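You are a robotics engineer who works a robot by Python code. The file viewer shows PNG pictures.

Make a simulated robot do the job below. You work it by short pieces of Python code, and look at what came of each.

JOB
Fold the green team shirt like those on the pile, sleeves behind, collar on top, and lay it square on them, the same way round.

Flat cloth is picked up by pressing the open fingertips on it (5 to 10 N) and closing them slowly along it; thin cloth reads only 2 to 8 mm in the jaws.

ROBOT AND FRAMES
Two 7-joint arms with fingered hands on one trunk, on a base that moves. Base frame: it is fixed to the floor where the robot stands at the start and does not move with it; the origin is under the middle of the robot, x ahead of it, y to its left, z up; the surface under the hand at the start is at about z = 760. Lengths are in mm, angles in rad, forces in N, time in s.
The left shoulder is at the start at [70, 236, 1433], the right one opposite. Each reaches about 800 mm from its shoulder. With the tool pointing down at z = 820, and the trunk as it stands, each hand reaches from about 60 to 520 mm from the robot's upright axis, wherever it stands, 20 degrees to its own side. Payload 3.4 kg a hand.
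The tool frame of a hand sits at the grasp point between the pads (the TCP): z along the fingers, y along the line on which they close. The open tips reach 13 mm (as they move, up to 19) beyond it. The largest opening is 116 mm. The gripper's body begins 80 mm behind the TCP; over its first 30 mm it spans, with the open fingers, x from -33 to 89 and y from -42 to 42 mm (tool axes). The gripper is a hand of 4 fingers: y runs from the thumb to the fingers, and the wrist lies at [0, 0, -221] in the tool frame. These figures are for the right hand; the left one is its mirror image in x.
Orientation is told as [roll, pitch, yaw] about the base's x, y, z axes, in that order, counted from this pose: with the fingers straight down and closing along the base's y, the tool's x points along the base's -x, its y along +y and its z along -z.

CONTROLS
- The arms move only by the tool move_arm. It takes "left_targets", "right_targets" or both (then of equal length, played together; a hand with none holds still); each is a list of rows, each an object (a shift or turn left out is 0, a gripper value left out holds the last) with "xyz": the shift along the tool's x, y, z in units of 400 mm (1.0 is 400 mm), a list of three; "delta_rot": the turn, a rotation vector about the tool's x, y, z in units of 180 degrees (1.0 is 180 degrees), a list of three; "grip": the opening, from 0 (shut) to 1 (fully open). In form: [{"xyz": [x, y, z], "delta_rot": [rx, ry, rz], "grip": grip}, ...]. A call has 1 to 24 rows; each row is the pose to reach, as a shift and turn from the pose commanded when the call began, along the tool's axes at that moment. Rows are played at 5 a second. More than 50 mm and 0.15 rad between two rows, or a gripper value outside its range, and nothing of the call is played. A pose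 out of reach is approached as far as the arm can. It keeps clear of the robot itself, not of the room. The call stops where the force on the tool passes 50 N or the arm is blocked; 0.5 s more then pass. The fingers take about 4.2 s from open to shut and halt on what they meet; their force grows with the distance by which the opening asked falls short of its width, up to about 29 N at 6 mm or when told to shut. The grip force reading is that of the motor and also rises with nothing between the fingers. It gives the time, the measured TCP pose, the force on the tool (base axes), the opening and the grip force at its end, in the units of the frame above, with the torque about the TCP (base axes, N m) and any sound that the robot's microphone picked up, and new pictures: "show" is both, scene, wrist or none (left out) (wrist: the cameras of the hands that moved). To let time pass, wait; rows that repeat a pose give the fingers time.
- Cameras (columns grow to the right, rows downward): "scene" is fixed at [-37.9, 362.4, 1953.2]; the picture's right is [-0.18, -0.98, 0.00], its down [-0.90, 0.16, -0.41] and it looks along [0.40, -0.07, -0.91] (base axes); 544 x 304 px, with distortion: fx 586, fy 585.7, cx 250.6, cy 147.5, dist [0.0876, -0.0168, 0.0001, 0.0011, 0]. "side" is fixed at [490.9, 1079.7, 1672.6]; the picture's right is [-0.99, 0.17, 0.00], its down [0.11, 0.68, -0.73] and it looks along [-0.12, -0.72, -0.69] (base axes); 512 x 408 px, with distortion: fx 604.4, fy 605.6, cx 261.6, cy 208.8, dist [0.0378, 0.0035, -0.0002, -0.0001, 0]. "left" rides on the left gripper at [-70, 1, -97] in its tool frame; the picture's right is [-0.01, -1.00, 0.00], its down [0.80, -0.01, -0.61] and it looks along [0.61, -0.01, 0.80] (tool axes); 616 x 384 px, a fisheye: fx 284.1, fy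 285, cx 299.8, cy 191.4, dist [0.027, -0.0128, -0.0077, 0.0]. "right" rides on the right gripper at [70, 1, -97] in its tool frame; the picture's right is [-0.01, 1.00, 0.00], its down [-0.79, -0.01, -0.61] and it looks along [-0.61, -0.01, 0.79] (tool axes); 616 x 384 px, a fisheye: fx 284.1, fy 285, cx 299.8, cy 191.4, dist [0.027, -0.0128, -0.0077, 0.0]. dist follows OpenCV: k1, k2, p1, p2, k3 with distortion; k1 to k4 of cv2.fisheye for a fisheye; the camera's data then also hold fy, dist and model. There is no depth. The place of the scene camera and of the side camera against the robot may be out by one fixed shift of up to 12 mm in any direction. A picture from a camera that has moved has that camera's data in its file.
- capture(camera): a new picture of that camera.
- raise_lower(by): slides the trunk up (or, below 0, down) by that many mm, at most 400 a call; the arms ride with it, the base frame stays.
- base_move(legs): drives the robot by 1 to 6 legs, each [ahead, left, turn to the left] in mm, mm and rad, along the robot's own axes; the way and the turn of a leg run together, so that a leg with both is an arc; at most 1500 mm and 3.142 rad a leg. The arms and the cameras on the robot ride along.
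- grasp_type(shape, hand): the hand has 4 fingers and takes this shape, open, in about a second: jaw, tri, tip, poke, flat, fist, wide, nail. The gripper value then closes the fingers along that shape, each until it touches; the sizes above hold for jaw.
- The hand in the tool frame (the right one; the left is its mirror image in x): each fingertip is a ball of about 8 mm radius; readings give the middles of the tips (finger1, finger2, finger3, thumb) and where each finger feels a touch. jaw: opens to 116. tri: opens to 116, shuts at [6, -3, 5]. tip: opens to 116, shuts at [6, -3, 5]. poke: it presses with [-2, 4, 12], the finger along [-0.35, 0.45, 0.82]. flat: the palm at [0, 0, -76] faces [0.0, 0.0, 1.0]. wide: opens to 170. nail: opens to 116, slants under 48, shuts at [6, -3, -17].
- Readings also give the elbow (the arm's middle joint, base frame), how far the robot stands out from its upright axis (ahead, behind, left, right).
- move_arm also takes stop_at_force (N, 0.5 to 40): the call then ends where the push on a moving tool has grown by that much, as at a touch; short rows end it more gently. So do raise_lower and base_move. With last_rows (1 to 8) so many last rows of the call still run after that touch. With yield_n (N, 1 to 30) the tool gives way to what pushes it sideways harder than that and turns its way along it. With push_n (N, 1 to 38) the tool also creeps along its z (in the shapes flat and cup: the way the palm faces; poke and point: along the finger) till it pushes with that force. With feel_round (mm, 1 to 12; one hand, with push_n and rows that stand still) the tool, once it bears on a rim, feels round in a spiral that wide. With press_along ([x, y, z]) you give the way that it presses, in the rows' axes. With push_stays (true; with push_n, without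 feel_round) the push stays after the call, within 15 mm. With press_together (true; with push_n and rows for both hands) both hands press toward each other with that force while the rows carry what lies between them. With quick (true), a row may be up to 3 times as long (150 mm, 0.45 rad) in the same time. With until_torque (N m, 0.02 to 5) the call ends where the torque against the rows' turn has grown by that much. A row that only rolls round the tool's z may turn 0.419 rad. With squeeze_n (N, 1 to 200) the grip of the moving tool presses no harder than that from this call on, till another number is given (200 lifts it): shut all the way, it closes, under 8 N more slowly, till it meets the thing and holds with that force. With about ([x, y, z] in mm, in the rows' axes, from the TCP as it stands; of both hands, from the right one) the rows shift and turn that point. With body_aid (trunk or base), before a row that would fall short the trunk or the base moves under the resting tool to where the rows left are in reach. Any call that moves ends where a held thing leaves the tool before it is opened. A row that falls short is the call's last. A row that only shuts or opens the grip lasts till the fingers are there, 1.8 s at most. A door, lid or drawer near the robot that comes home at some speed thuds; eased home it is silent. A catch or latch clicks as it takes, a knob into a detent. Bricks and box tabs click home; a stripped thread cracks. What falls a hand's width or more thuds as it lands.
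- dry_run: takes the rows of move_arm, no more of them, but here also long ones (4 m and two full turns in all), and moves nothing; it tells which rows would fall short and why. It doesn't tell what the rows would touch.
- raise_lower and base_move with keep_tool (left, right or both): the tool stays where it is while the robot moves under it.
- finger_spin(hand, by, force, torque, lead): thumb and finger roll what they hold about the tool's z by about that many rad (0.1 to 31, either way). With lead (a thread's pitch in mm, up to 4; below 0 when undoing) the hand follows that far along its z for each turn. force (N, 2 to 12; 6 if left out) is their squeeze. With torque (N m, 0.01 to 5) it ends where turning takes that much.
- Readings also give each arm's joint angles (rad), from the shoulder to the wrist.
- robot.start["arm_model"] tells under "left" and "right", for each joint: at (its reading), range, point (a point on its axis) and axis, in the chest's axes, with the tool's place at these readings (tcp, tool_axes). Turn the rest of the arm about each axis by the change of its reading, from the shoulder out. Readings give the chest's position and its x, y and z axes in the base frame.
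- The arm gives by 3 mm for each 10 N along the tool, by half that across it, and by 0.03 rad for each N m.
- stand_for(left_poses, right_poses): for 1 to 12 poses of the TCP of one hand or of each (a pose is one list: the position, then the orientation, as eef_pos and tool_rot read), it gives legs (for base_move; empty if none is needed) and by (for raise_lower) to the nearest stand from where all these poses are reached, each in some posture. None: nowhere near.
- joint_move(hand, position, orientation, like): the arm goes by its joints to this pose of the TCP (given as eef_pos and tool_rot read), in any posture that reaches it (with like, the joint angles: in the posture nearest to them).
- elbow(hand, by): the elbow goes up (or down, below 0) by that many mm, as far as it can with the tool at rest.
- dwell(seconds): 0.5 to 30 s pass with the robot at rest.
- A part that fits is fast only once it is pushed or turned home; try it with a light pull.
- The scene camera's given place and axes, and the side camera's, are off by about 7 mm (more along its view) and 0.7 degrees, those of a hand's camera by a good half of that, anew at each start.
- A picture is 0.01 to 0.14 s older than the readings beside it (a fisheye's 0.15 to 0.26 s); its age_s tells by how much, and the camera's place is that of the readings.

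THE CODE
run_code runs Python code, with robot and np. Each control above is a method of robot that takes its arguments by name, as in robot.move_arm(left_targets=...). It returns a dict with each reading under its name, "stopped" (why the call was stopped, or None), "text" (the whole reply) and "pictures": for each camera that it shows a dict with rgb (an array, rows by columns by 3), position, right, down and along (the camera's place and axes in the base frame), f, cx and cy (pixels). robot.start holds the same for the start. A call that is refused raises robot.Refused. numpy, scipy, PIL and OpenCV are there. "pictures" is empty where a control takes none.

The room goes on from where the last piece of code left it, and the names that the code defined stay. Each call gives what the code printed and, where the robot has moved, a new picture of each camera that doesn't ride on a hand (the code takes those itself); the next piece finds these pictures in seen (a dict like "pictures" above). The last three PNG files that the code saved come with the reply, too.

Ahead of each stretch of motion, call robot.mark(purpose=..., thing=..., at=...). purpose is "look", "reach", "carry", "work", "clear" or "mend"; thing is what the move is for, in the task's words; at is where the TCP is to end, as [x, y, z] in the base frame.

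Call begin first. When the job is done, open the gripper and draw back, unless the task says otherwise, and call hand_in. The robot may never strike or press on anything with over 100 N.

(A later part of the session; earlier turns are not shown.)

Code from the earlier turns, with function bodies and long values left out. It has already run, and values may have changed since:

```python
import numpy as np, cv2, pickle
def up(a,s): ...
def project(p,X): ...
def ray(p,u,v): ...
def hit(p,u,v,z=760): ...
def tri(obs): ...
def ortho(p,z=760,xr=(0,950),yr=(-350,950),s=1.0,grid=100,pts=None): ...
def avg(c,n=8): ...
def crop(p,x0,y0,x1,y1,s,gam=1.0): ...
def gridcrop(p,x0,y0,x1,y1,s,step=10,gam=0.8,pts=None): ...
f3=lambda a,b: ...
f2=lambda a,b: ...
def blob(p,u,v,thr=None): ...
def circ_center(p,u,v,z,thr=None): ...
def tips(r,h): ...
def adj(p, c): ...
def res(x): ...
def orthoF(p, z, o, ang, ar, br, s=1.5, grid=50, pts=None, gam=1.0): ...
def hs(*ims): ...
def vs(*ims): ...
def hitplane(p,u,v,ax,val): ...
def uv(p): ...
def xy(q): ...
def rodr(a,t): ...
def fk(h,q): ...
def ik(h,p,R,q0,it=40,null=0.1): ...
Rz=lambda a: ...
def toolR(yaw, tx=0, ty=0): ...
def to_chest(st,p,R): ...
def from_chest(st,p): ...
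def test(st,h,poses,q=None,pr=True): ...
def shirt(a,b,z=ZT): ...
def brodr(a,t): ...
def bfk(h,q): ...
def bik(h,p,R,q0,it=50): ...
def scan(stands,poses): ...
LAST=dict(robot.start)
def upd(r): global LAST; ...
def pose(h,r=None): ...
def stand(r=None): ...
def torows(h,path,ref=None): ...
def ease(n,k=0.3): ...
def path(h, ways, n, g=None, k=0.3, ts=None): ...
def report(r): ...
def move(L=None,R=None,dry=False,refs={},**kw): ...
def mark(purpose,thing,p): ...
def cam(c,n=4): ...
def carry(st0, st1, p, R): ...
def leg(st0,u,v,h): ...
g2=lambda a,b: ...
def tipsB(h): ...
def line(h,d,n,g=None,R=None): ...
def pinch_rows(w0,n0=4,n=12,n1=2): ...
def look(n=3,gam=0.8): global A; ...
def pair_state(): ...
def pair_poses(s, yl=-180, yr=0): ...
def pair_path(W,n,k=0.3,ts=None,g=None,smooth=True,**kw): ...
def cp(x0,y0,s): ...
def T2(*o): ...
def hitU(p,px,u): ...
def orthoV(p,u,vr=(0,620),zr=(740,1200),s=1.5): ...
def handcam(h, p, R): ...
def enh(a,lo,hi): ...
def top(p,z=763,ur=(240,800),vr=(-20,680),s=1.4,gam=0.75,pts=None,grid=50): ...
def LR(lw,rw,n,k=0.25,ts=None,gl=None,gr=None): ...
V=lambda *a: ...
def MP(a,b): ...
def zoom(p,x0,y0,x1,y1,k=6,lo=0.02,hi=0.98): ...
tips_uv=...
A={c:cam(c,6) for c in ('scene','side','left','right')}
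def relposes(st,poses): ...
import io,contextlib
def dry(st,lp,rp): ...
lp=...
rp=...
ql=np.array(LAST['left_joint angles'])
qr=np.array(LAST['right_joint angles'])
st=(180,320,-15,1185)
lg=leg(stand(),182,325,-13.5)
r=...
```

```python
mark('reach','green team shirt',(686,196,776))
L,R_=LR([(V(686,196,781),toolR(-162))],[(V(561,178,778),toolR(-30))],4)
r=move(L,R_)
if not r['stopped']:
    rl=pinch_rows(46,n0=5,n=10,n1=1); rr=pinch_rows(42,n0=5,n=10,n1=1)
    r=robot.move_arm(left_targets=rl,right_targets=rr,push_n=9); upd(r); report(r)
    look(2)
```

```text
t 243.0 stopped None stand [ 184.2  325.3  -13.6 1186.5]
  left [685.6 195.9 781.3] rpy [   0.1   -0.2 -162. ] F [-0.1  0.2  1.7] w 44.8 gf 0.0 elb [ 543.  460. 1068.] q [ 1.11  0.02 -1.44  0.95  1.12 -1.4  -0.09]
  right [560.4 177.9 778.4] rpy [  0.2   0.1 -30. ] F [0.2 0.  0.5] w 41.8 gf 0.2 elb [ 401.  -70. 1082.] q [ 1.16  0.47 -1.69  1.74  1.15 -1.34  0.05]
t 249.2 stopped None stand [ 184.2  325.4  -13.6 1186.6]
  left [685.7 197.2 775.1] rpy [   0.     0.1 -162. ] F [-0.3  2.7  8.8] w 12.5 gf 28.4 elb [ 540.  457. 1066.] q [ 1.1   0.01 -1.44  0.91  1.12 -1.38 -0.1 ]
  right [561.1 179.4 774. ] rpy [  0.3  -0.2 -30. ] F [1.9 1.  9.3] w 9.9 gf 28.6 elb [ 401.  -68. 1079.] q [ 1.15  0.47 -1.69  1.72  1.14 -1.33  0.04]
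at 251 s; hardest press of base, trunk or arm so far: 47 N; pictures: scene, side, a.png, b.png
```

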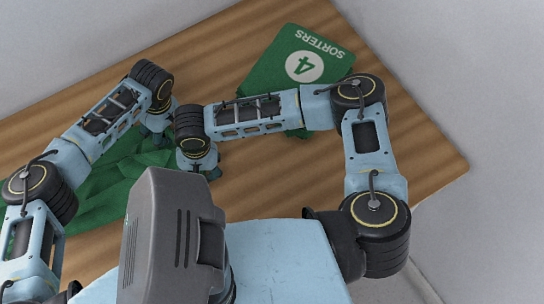

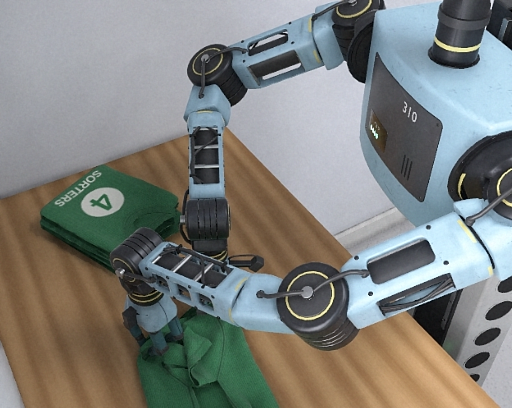

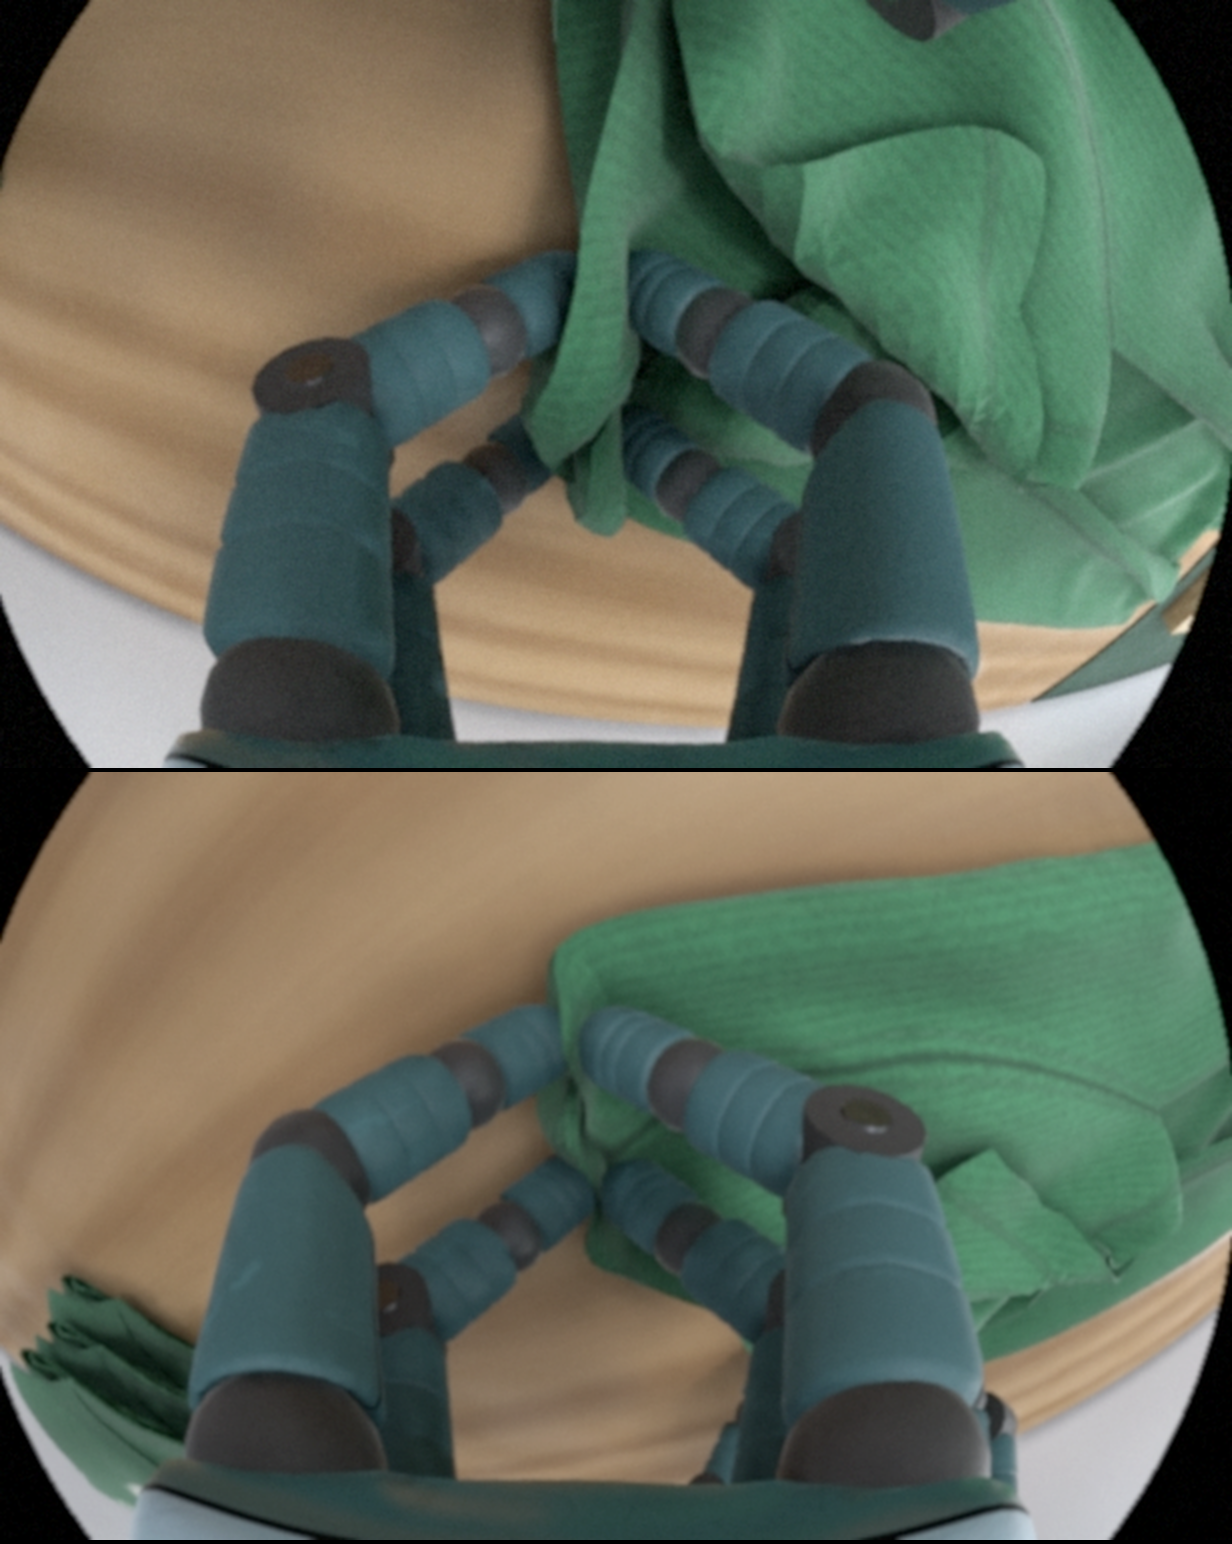

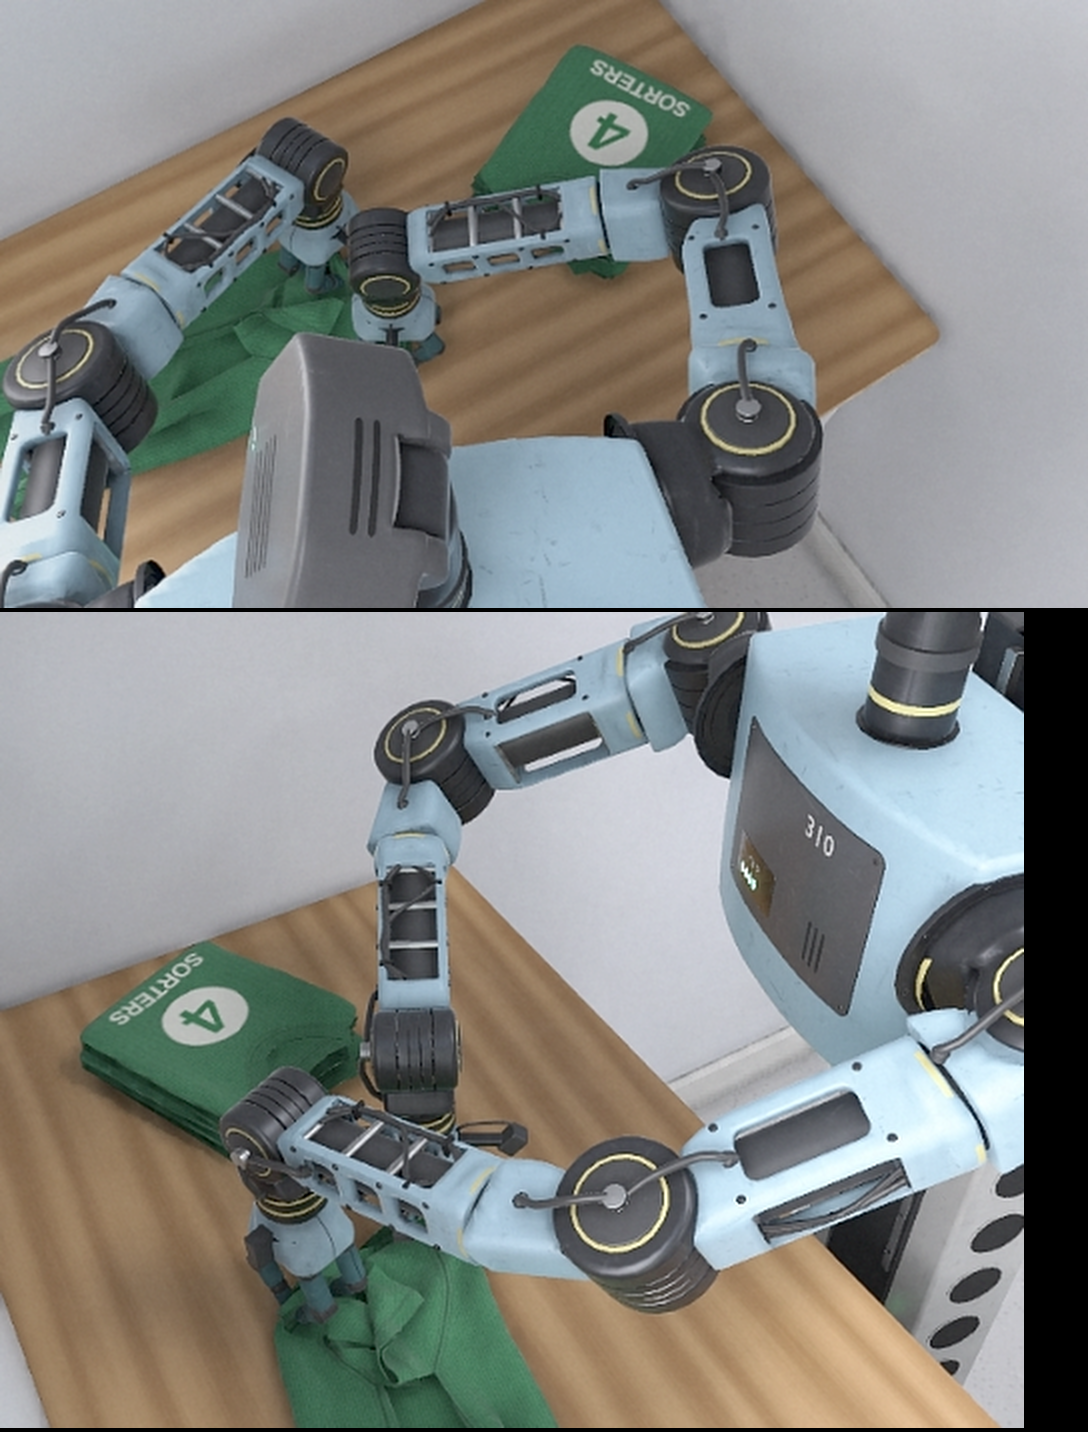

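```python
print(LAST['left_fingertips'],LAST['right_fingertips'])
mark('work','green team shirt',(684,170,835))
L,R_=LR([(V(686,192,795),toolR(-163)),(V(684,172,835),toolR(-168))],[(V(559,176,794),toolR(-29)),(V(553,163,835),toolR(-24))],6)
r=move(L,R_)
print(LAST['left_fingertips'],LAST['right_fingertips'])
look(3)
```

```text
[[-18.3, 7.3, 2.1], [18.7, 9.3, 2.5], [18.9, -8.5, 2.0], [-19.2, -10.0, 3.0]] [[19.5, 4.7, 1.2], [-18.2, 8.0, 2.1], [-19.0, -7.0, 2.4], [19.0, -10.7, 3.1]]
t 253.4 stopped None stand [ 184.2  325.4  -13.6 1186.5]
  left [683.8 171.3 832.6] rpy [  -0.1   -0.2 -168.2] F [-0.4  0.4  0.4] w 12.5 gf 28.7 elb [ 546.  444. 1090.] q [ 1.19 -0.03 -1.39  0.94  1.15 -1.5  -0.17]
  right [553.7 162.  831.5] rpy [ -0.3   0.3 -24.1] F [ 0.7  0.1 -0.3] w 9.9 gf 28.9 elb [ 394.  -92. 1105.] q [ 1.24  0.56 -1.63  1.88  1.23 -1.44 -0.04]
[[-18.3, 7.3, 2.1], [18.7, 9.3, 2.5], [18.9, -8.5, 2.0], [-19.2, -10.0, 3.0]] [[19.5, 4.7, 1.2], [-18.2, 8.0, 2.1], [-19.0, -7.0, 2.4], [19.0, -10.7, 3.1]]
at 253 s; hardest press of base, trunk or arm so far: 47 N; pictures: scene, side, a.png, b.png
```

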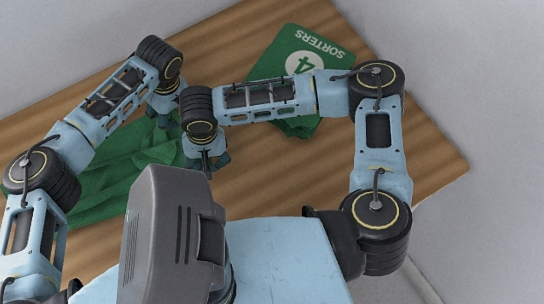

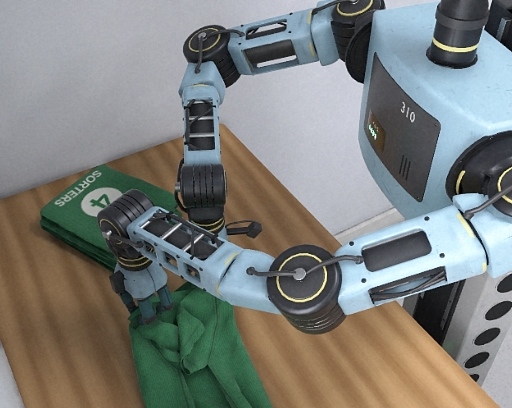

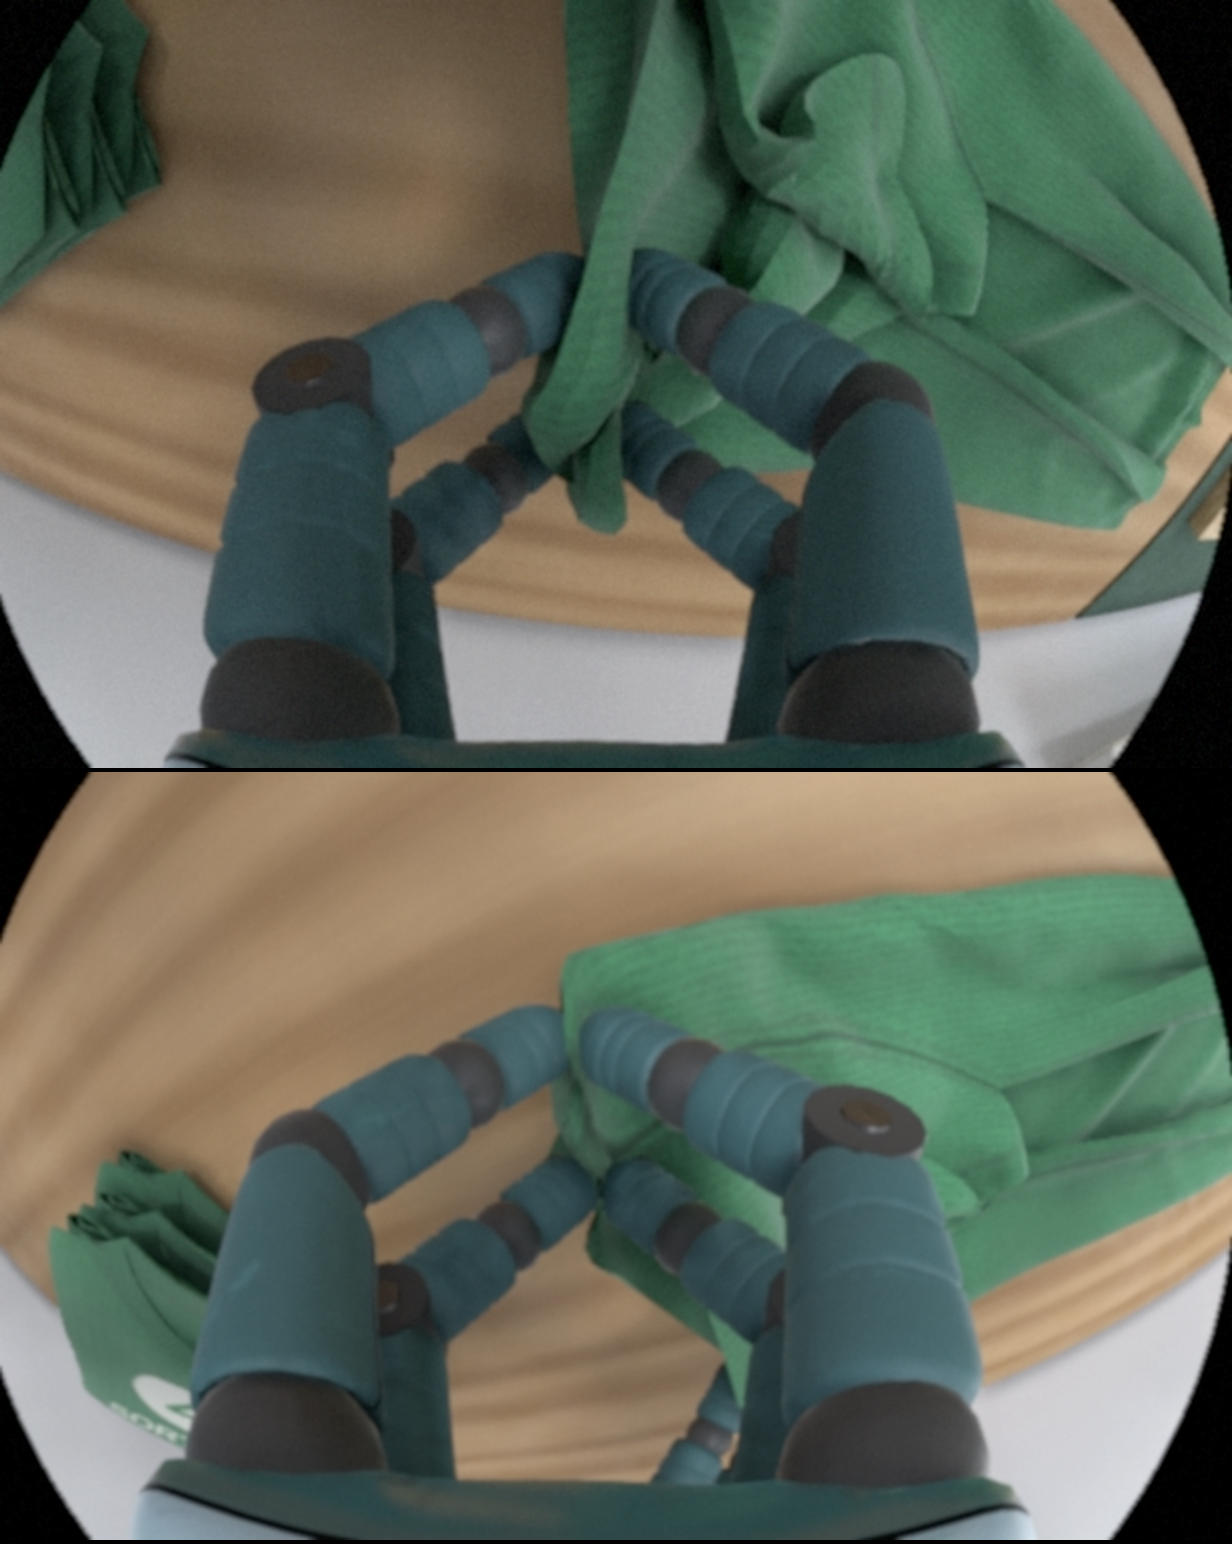

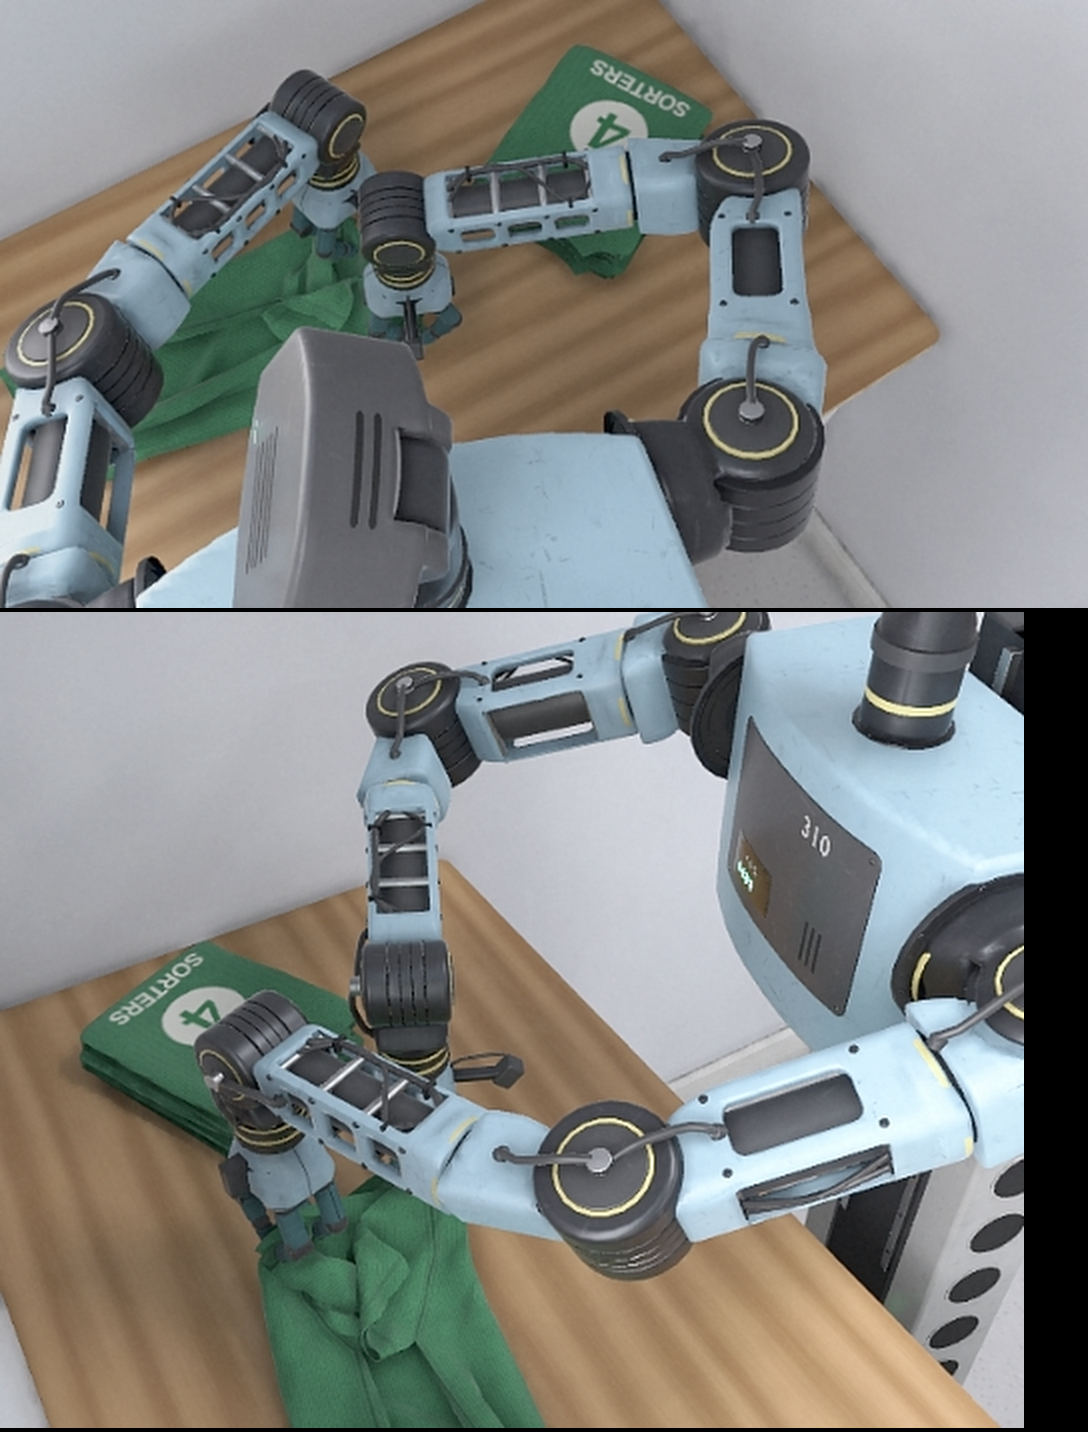

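```python
lw=[(V(679,135,905),toolR(-175,-10)),(V(673,104,975),toolR(-183,-20))]
rw=[(V(548,126,905),toolR(-17,10)),(V(541,95,975),toolR(-10,20))]
L,R_=LR(lw,rw,10)
d=move(L,R_,dry=True)
if 'every row is in reach' in d['text']:
    mark('work','green team shirt',(673,104,975))
    r=move(L,R_)
    look(3)
    im1=top(A['scene'],z=766,ur=(460,820),vr=(0,560),s=1.5,grid=20)
    im2=top(A['left'],z=766,ur=(460,820),vr=(0,560),s=1.5,grid=20)
    im3=top(A['right'],z=766,ur=(460,820),vr=(0,560),s=1.5,grid=20)
    im4=top(A['side'],z=766,ur=(460,820),vr=(0,560),s=1.5,grid=20)
    vs(hs(im1,im4),hs(im2,im3)).save('c.png')
```

```text
every row is in reach
left fingertips at the last pose, as now bent (base frame): [[570.0, 337.0, 976.0], [607.0, 346.0, 976.0], [601.0, 363.0, 972.0], [564.0, 351.0, 969.0]]
right fingertips at the last pose, as now bent (base frame): [[447.0, 291.0, 973.0], [483.0, 301.0, 971.0], [486.0, 287.0, 975.0], [450.0, 275.0, 976.0]]
t 256.0 stopped None stand [ 184.2  325.4  -13.6 1186.4]
  left [673.3 105.  975. ] rpy [ 20.1   0.  177.2] F [-0.3 -0.7 -0.4] w 12.5 gf 29.4 elb [ 565.  461. 1127.] q [ 1.31  0.04 -1.2   1.18  1.3  -1.46 -0.33]
  right [541.   94.6 974.8] rpy [-19.5   0.   -9.8] F [ 1.6  0.2 -0.4] w 9.9 gf 28.6 elb [ 404.  -96. 1216.] q [ 1.71  0.57 -1.71  1.98  1.57 -1.79 -0.24]
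at 257 s; hardest press of base, trunk or arm so far: 47 N; pictures: scene, side, a.png, b.png, c.png
```

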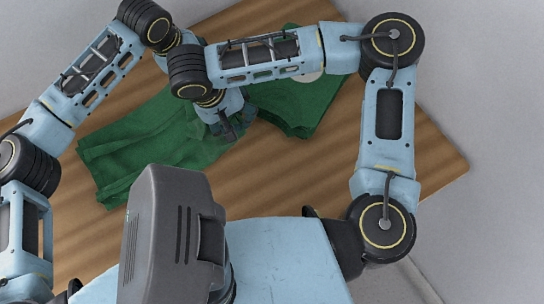

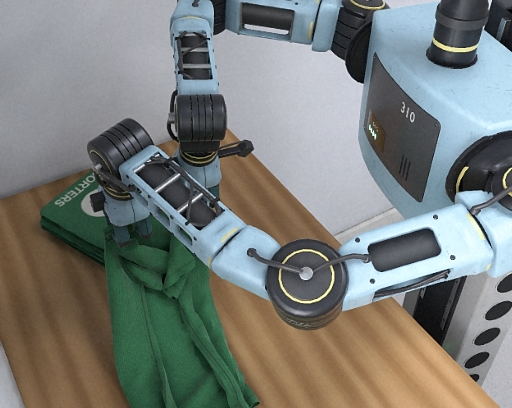

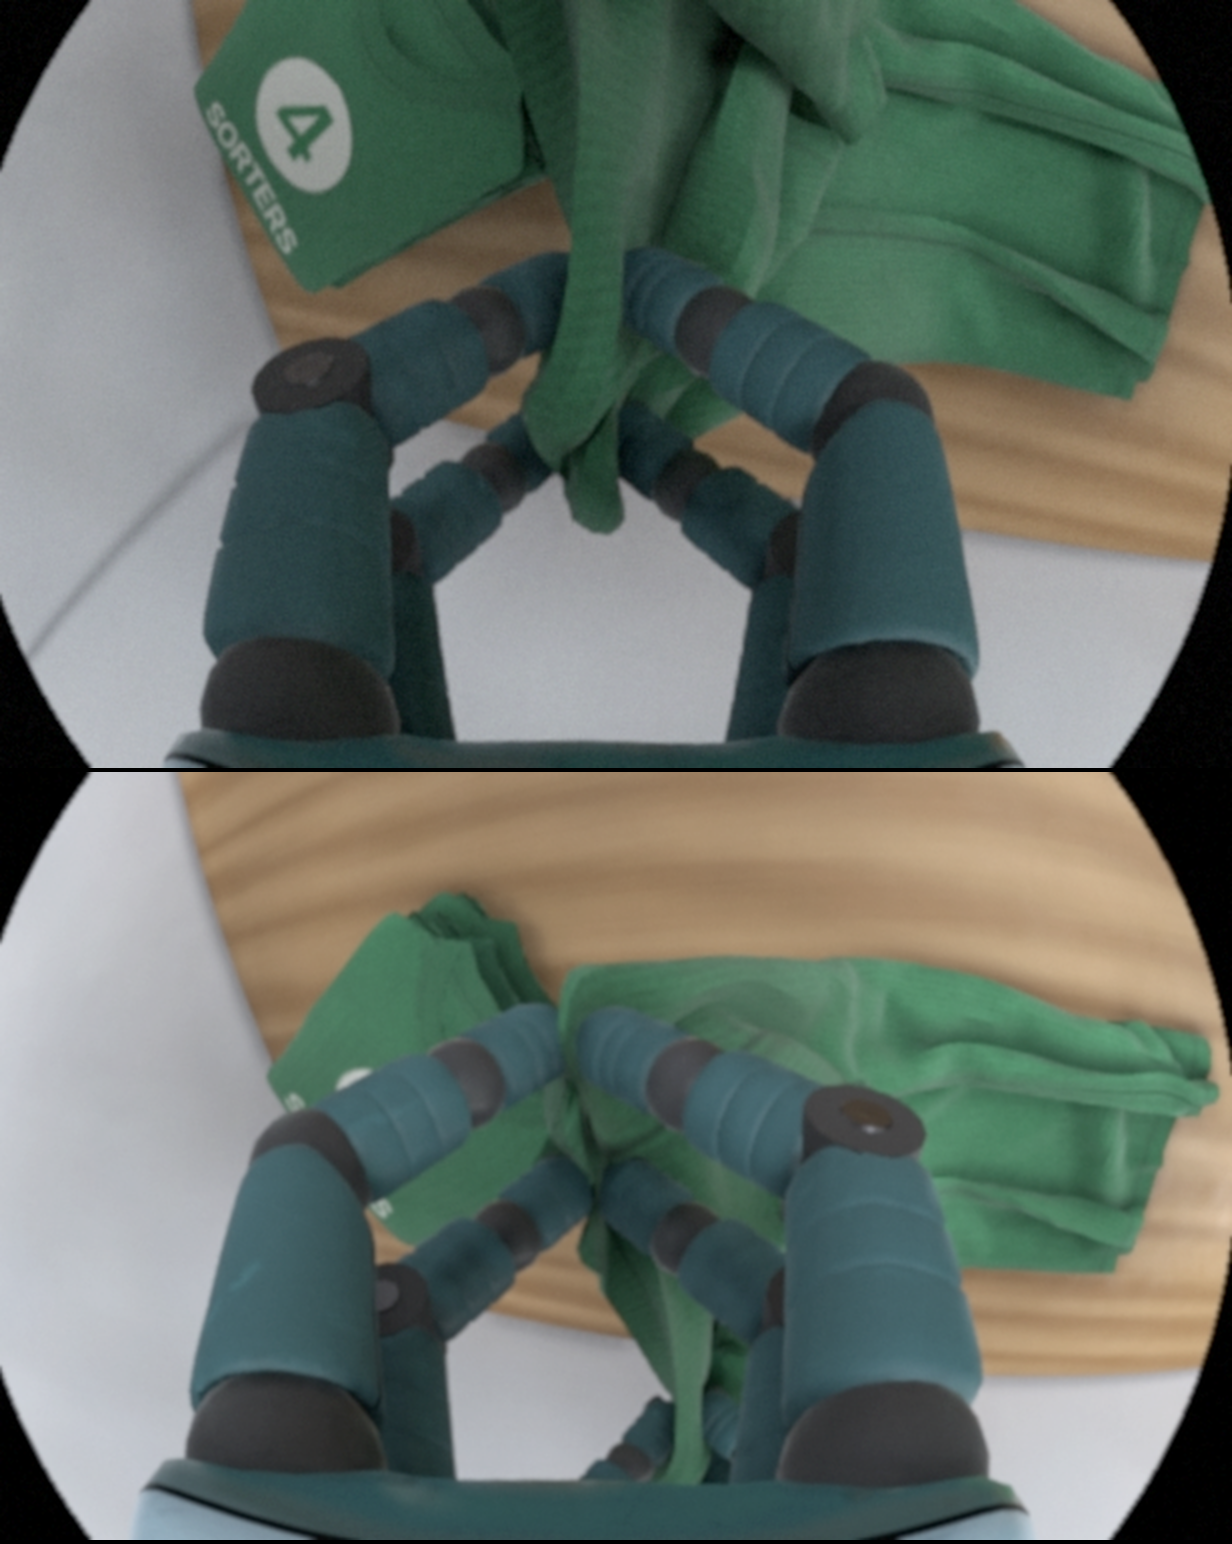

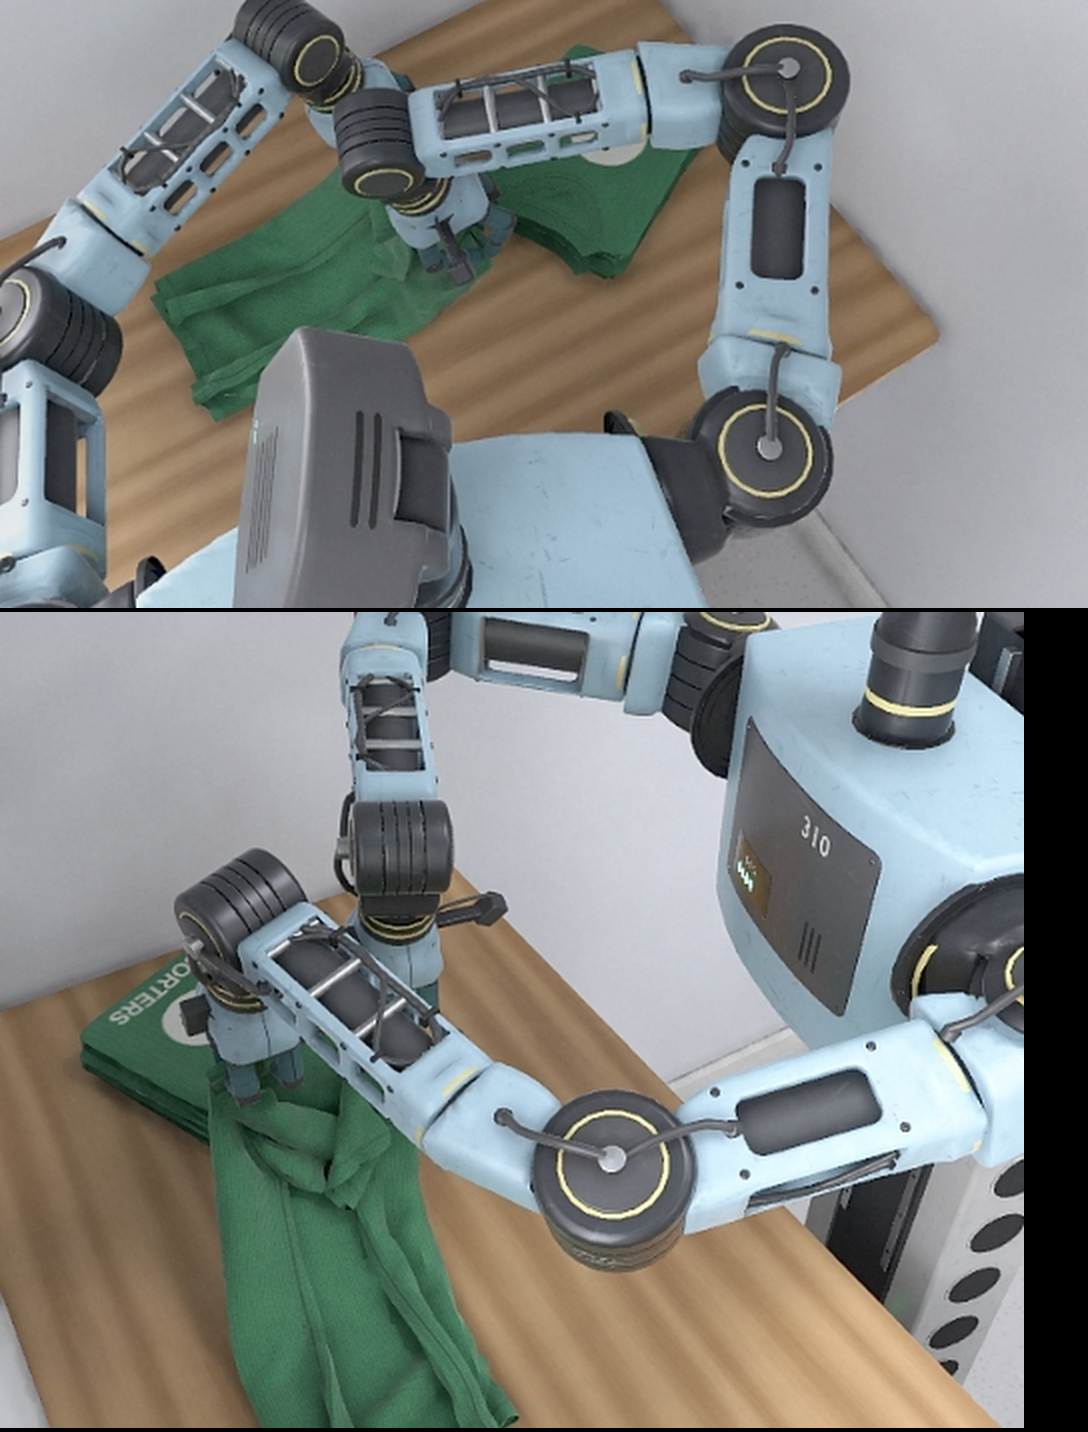

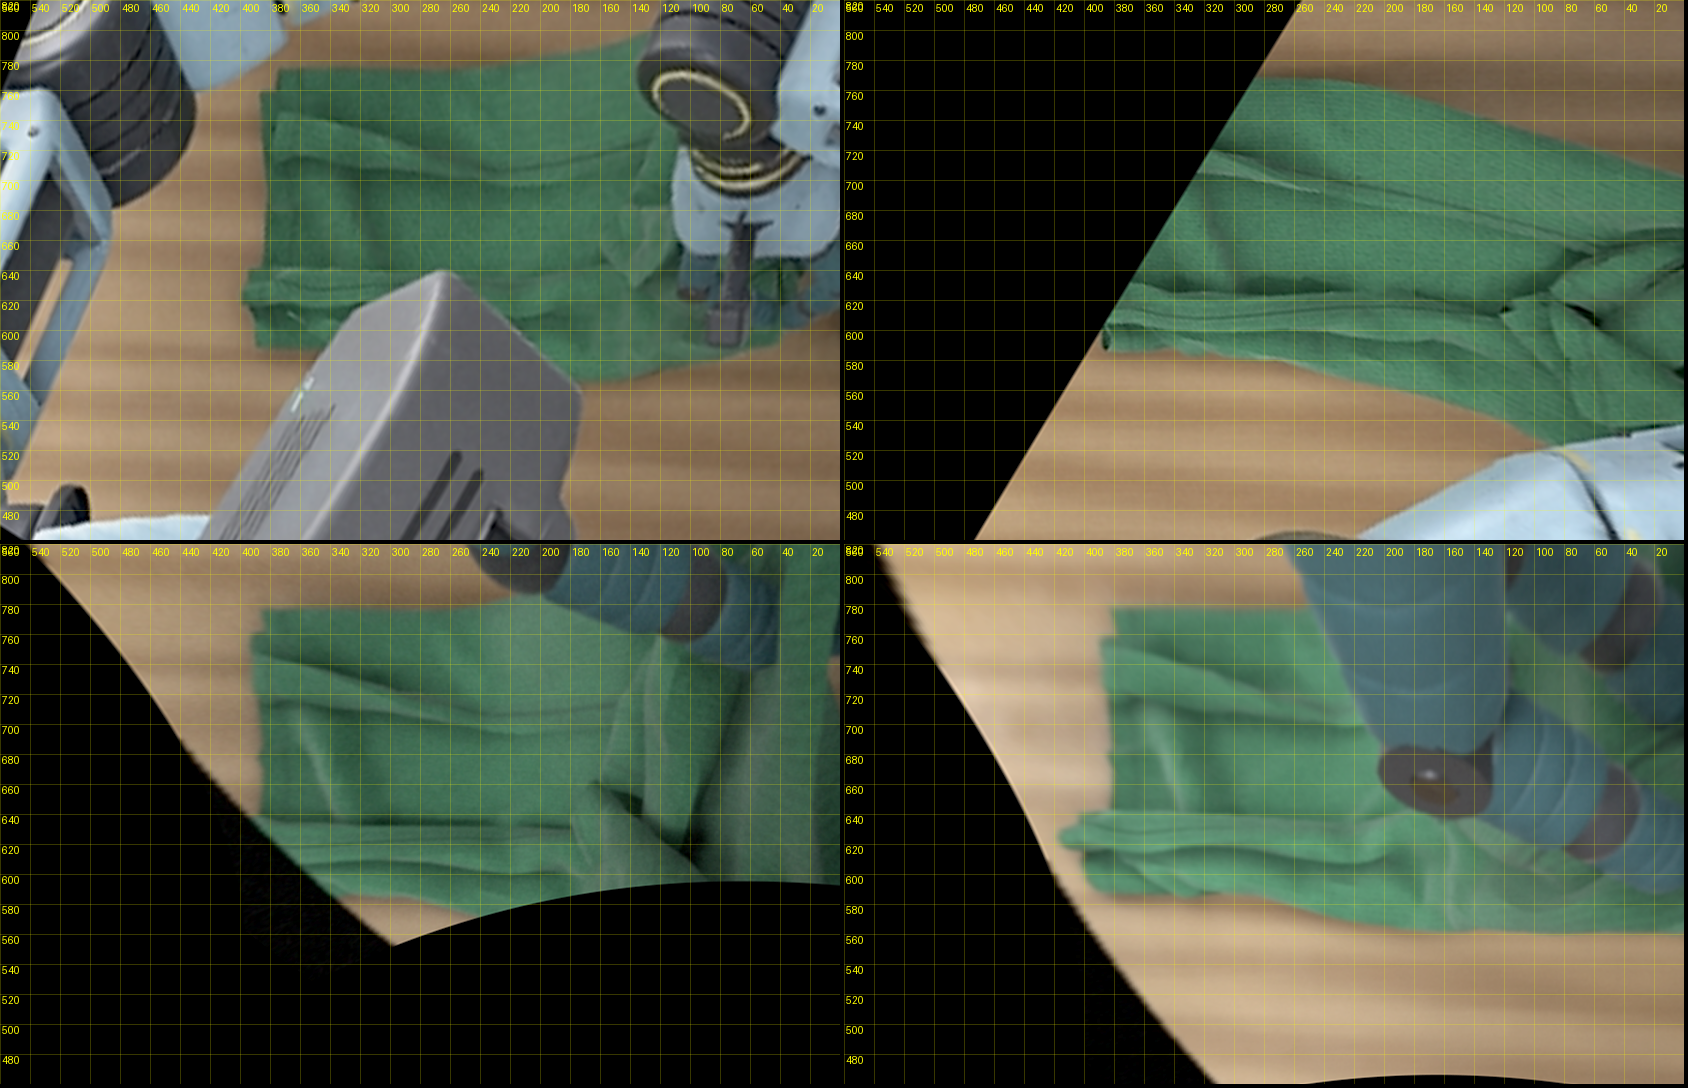

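```python
lw=[(V(712,124,946),toolR(-186,-20)),(V(730,170,922),toolR(-192,-20)),(V(737,235,868),toolR(-199,-20)),(V(741,298,812),toolR(-205,-20))]
rw=[(V(584,128,984),toolR(-6,18)),(V(602,190,962),toolR(2,14)),(V(609,275,890),toolR(10,9)),(V(613,356,812),toolR(16,5))]
L,R_=LR(lw,rw,16,ts=[0,0.2,0.42,0.70,1.0])
for a,b in zip(L,R_): print(a[0].round(),b[0].round(),round(np.linalg.norm(a[0]-b[0])))
d=move(L,R_,dry=True)
```

```text
[678. 106. 972.] [547.  97. 977.] 132
[688. 109. 965.] [557. 103. 980.] 131
[700. 114. 957.] [571. 112. 983.] 132
[712. 123. 947.] [583. 127. 984.] 133
[720. 136. 938.] [592. 146. 981.] 135
[726. 153. 931.] [598. 168. 972.] 135
[730. 171. 921.] [602. 191. 961.] 136
[733. 188. 909.] [605. 214. 946.] 136
[735. 206. 893.] [607. 238. 925.] 136
[736. 224. 878.] [608. 261. 903.] 136
[737. 241. 863.] [609. 283. 883.] 136
[739. 258. 848.] [611. 304. 863.] 137
[740. 274. 834.] [612. 325. 843.] 138
[740. 286. 823.] [612. 340. 828.] 139
[741. 294. 816.] [613. 351. 817.] 140
[741. 298. 812.] [613. 356. 812.] 141
every row is in reach
left fingertips at the last pose, as now bent (base frame): [[557.0, 547.0, 812.0], [595.0, 542.0, 812.0], [596.0, 559.0, 808.0], [558.0, 563.0, 806.0]]
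right fingertips at the last pose, as now bent (base frame): [[418.0, 550.0, 810.0], [445.0, 577.0, 808.0], [455.0, 565.0, 808.0], [427.0, 538.0, 809.0]]
at 257 s; hardest press of base, trunk or arm so far: 47 N; pictures: scene, side
```

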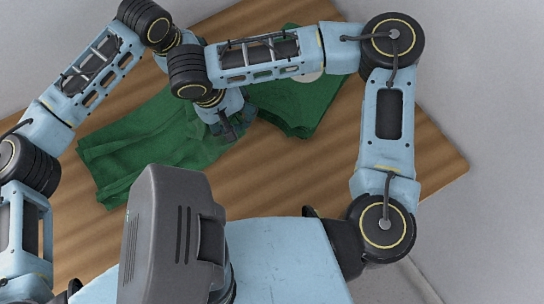

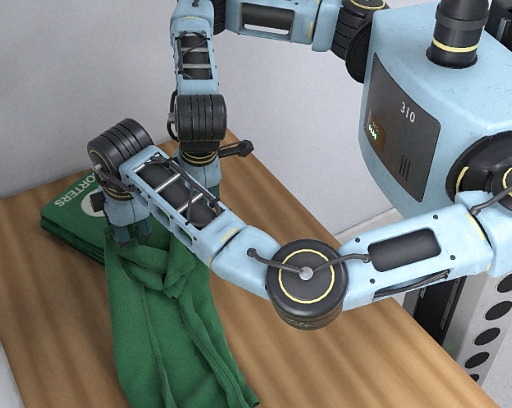

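```python
lw=[(V(710,123,948),toolR(-186,-20)),(V(727,172,924),toolR(-192,-20)),(V(733,238,870),toolR(-197,-20)),(V(736,303,812),toolR(-200,-20))]
rw=[(V(584,128,982),toolR(-8,18)),(V(603,189,960),toolR(-4,14)),(V(610,272,888),toolR(1,9)),(V(614,351,812),toolR(4,5))]
L,R_=LR(lw,rw,16,ts=[0,0.2,0.42,0.70,1.0])
def inner(a,b):  # distance between the two inner finger pairs
    return np.linalg.norm((a[0]+a[1]@V(-19,0,3))-(b[0]+b[1]@V(-19,0,3)))
print(round(inner(pose('left'),pose('right'))),[round(inner(a,b)) for a,b in zip(L,R_)])
d=move(L,R_,dry=True)
if 'every row is in reach' in d['text'] and max(inner(a,b) for a,b in zip(L,R_))<99:
    mark('work','green team shirt',(614,351,812))
    r=move(L,R_)
    look(3)
    im1=top(A['scene'],z=780,ur=(520,840),vr=(80,480),s=2,grid=20)
    im4=top(A['side'],z=780,ur=(520,840),vr=(80,480),s=2,grid=20)
    im2=top(A['left'],z=780,ur=(520,840),vr=(80,480),s=2,grid=20)
    im3=top(A['right'],z=780,ur=(520,840),vr=(80,480),s=2,grid=20)
    vs(hs(im1,im4),hs(im2,im3)).save('c.png')
```

```text
96 [95, 94, 93, 94, 96, 95, 94, 94, 93, 92, 92, 93, 94, 94, 95, 95]
every row is in reach
left fingertips at the last pose, as now bent (base frame): [[551.0, 548.0, 812.0], [589.0, 546.0, 812.0], [589.0, 564.0, 808.0], [551.0, 564.0, 806.0]]
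right fingertips at the last pose, as now bent (base frame): [[419.0, 550.0, 810.0], [452.0, 570.0, 808.0], [458.0, 556.0, 808.0], [426.0, 536.0, 809.0]]
t 261.2 stopped None stand [ 184.2  325.4  -13.6 1185.6]
  left [737.2 302.5 811.4] rpy [ 20.3   0.2 160.1] F [-0.9 -0.3  0. ] w 12.5 gf 29.5 elb [ 547.  589. 1058.] q [ 1.    0.48 -1.16  1.2   1.38 -1.32 -1.1 ]
  right [614.1 350.7 810.8] rpy [-5.4  0.1  3.8] F [ 0.5 -0.3  0.8] w 9.9 gf 29.5 elb [ 460.  118. 1114.] q [ 1.31 -0.26 -1.8   1.06  1.38 -1.4  -0.5 ]
at 261 s; hardest press of base, trunk or arm so far: 47 N; pictures: scene, side, a.png, b.png, c.png
```

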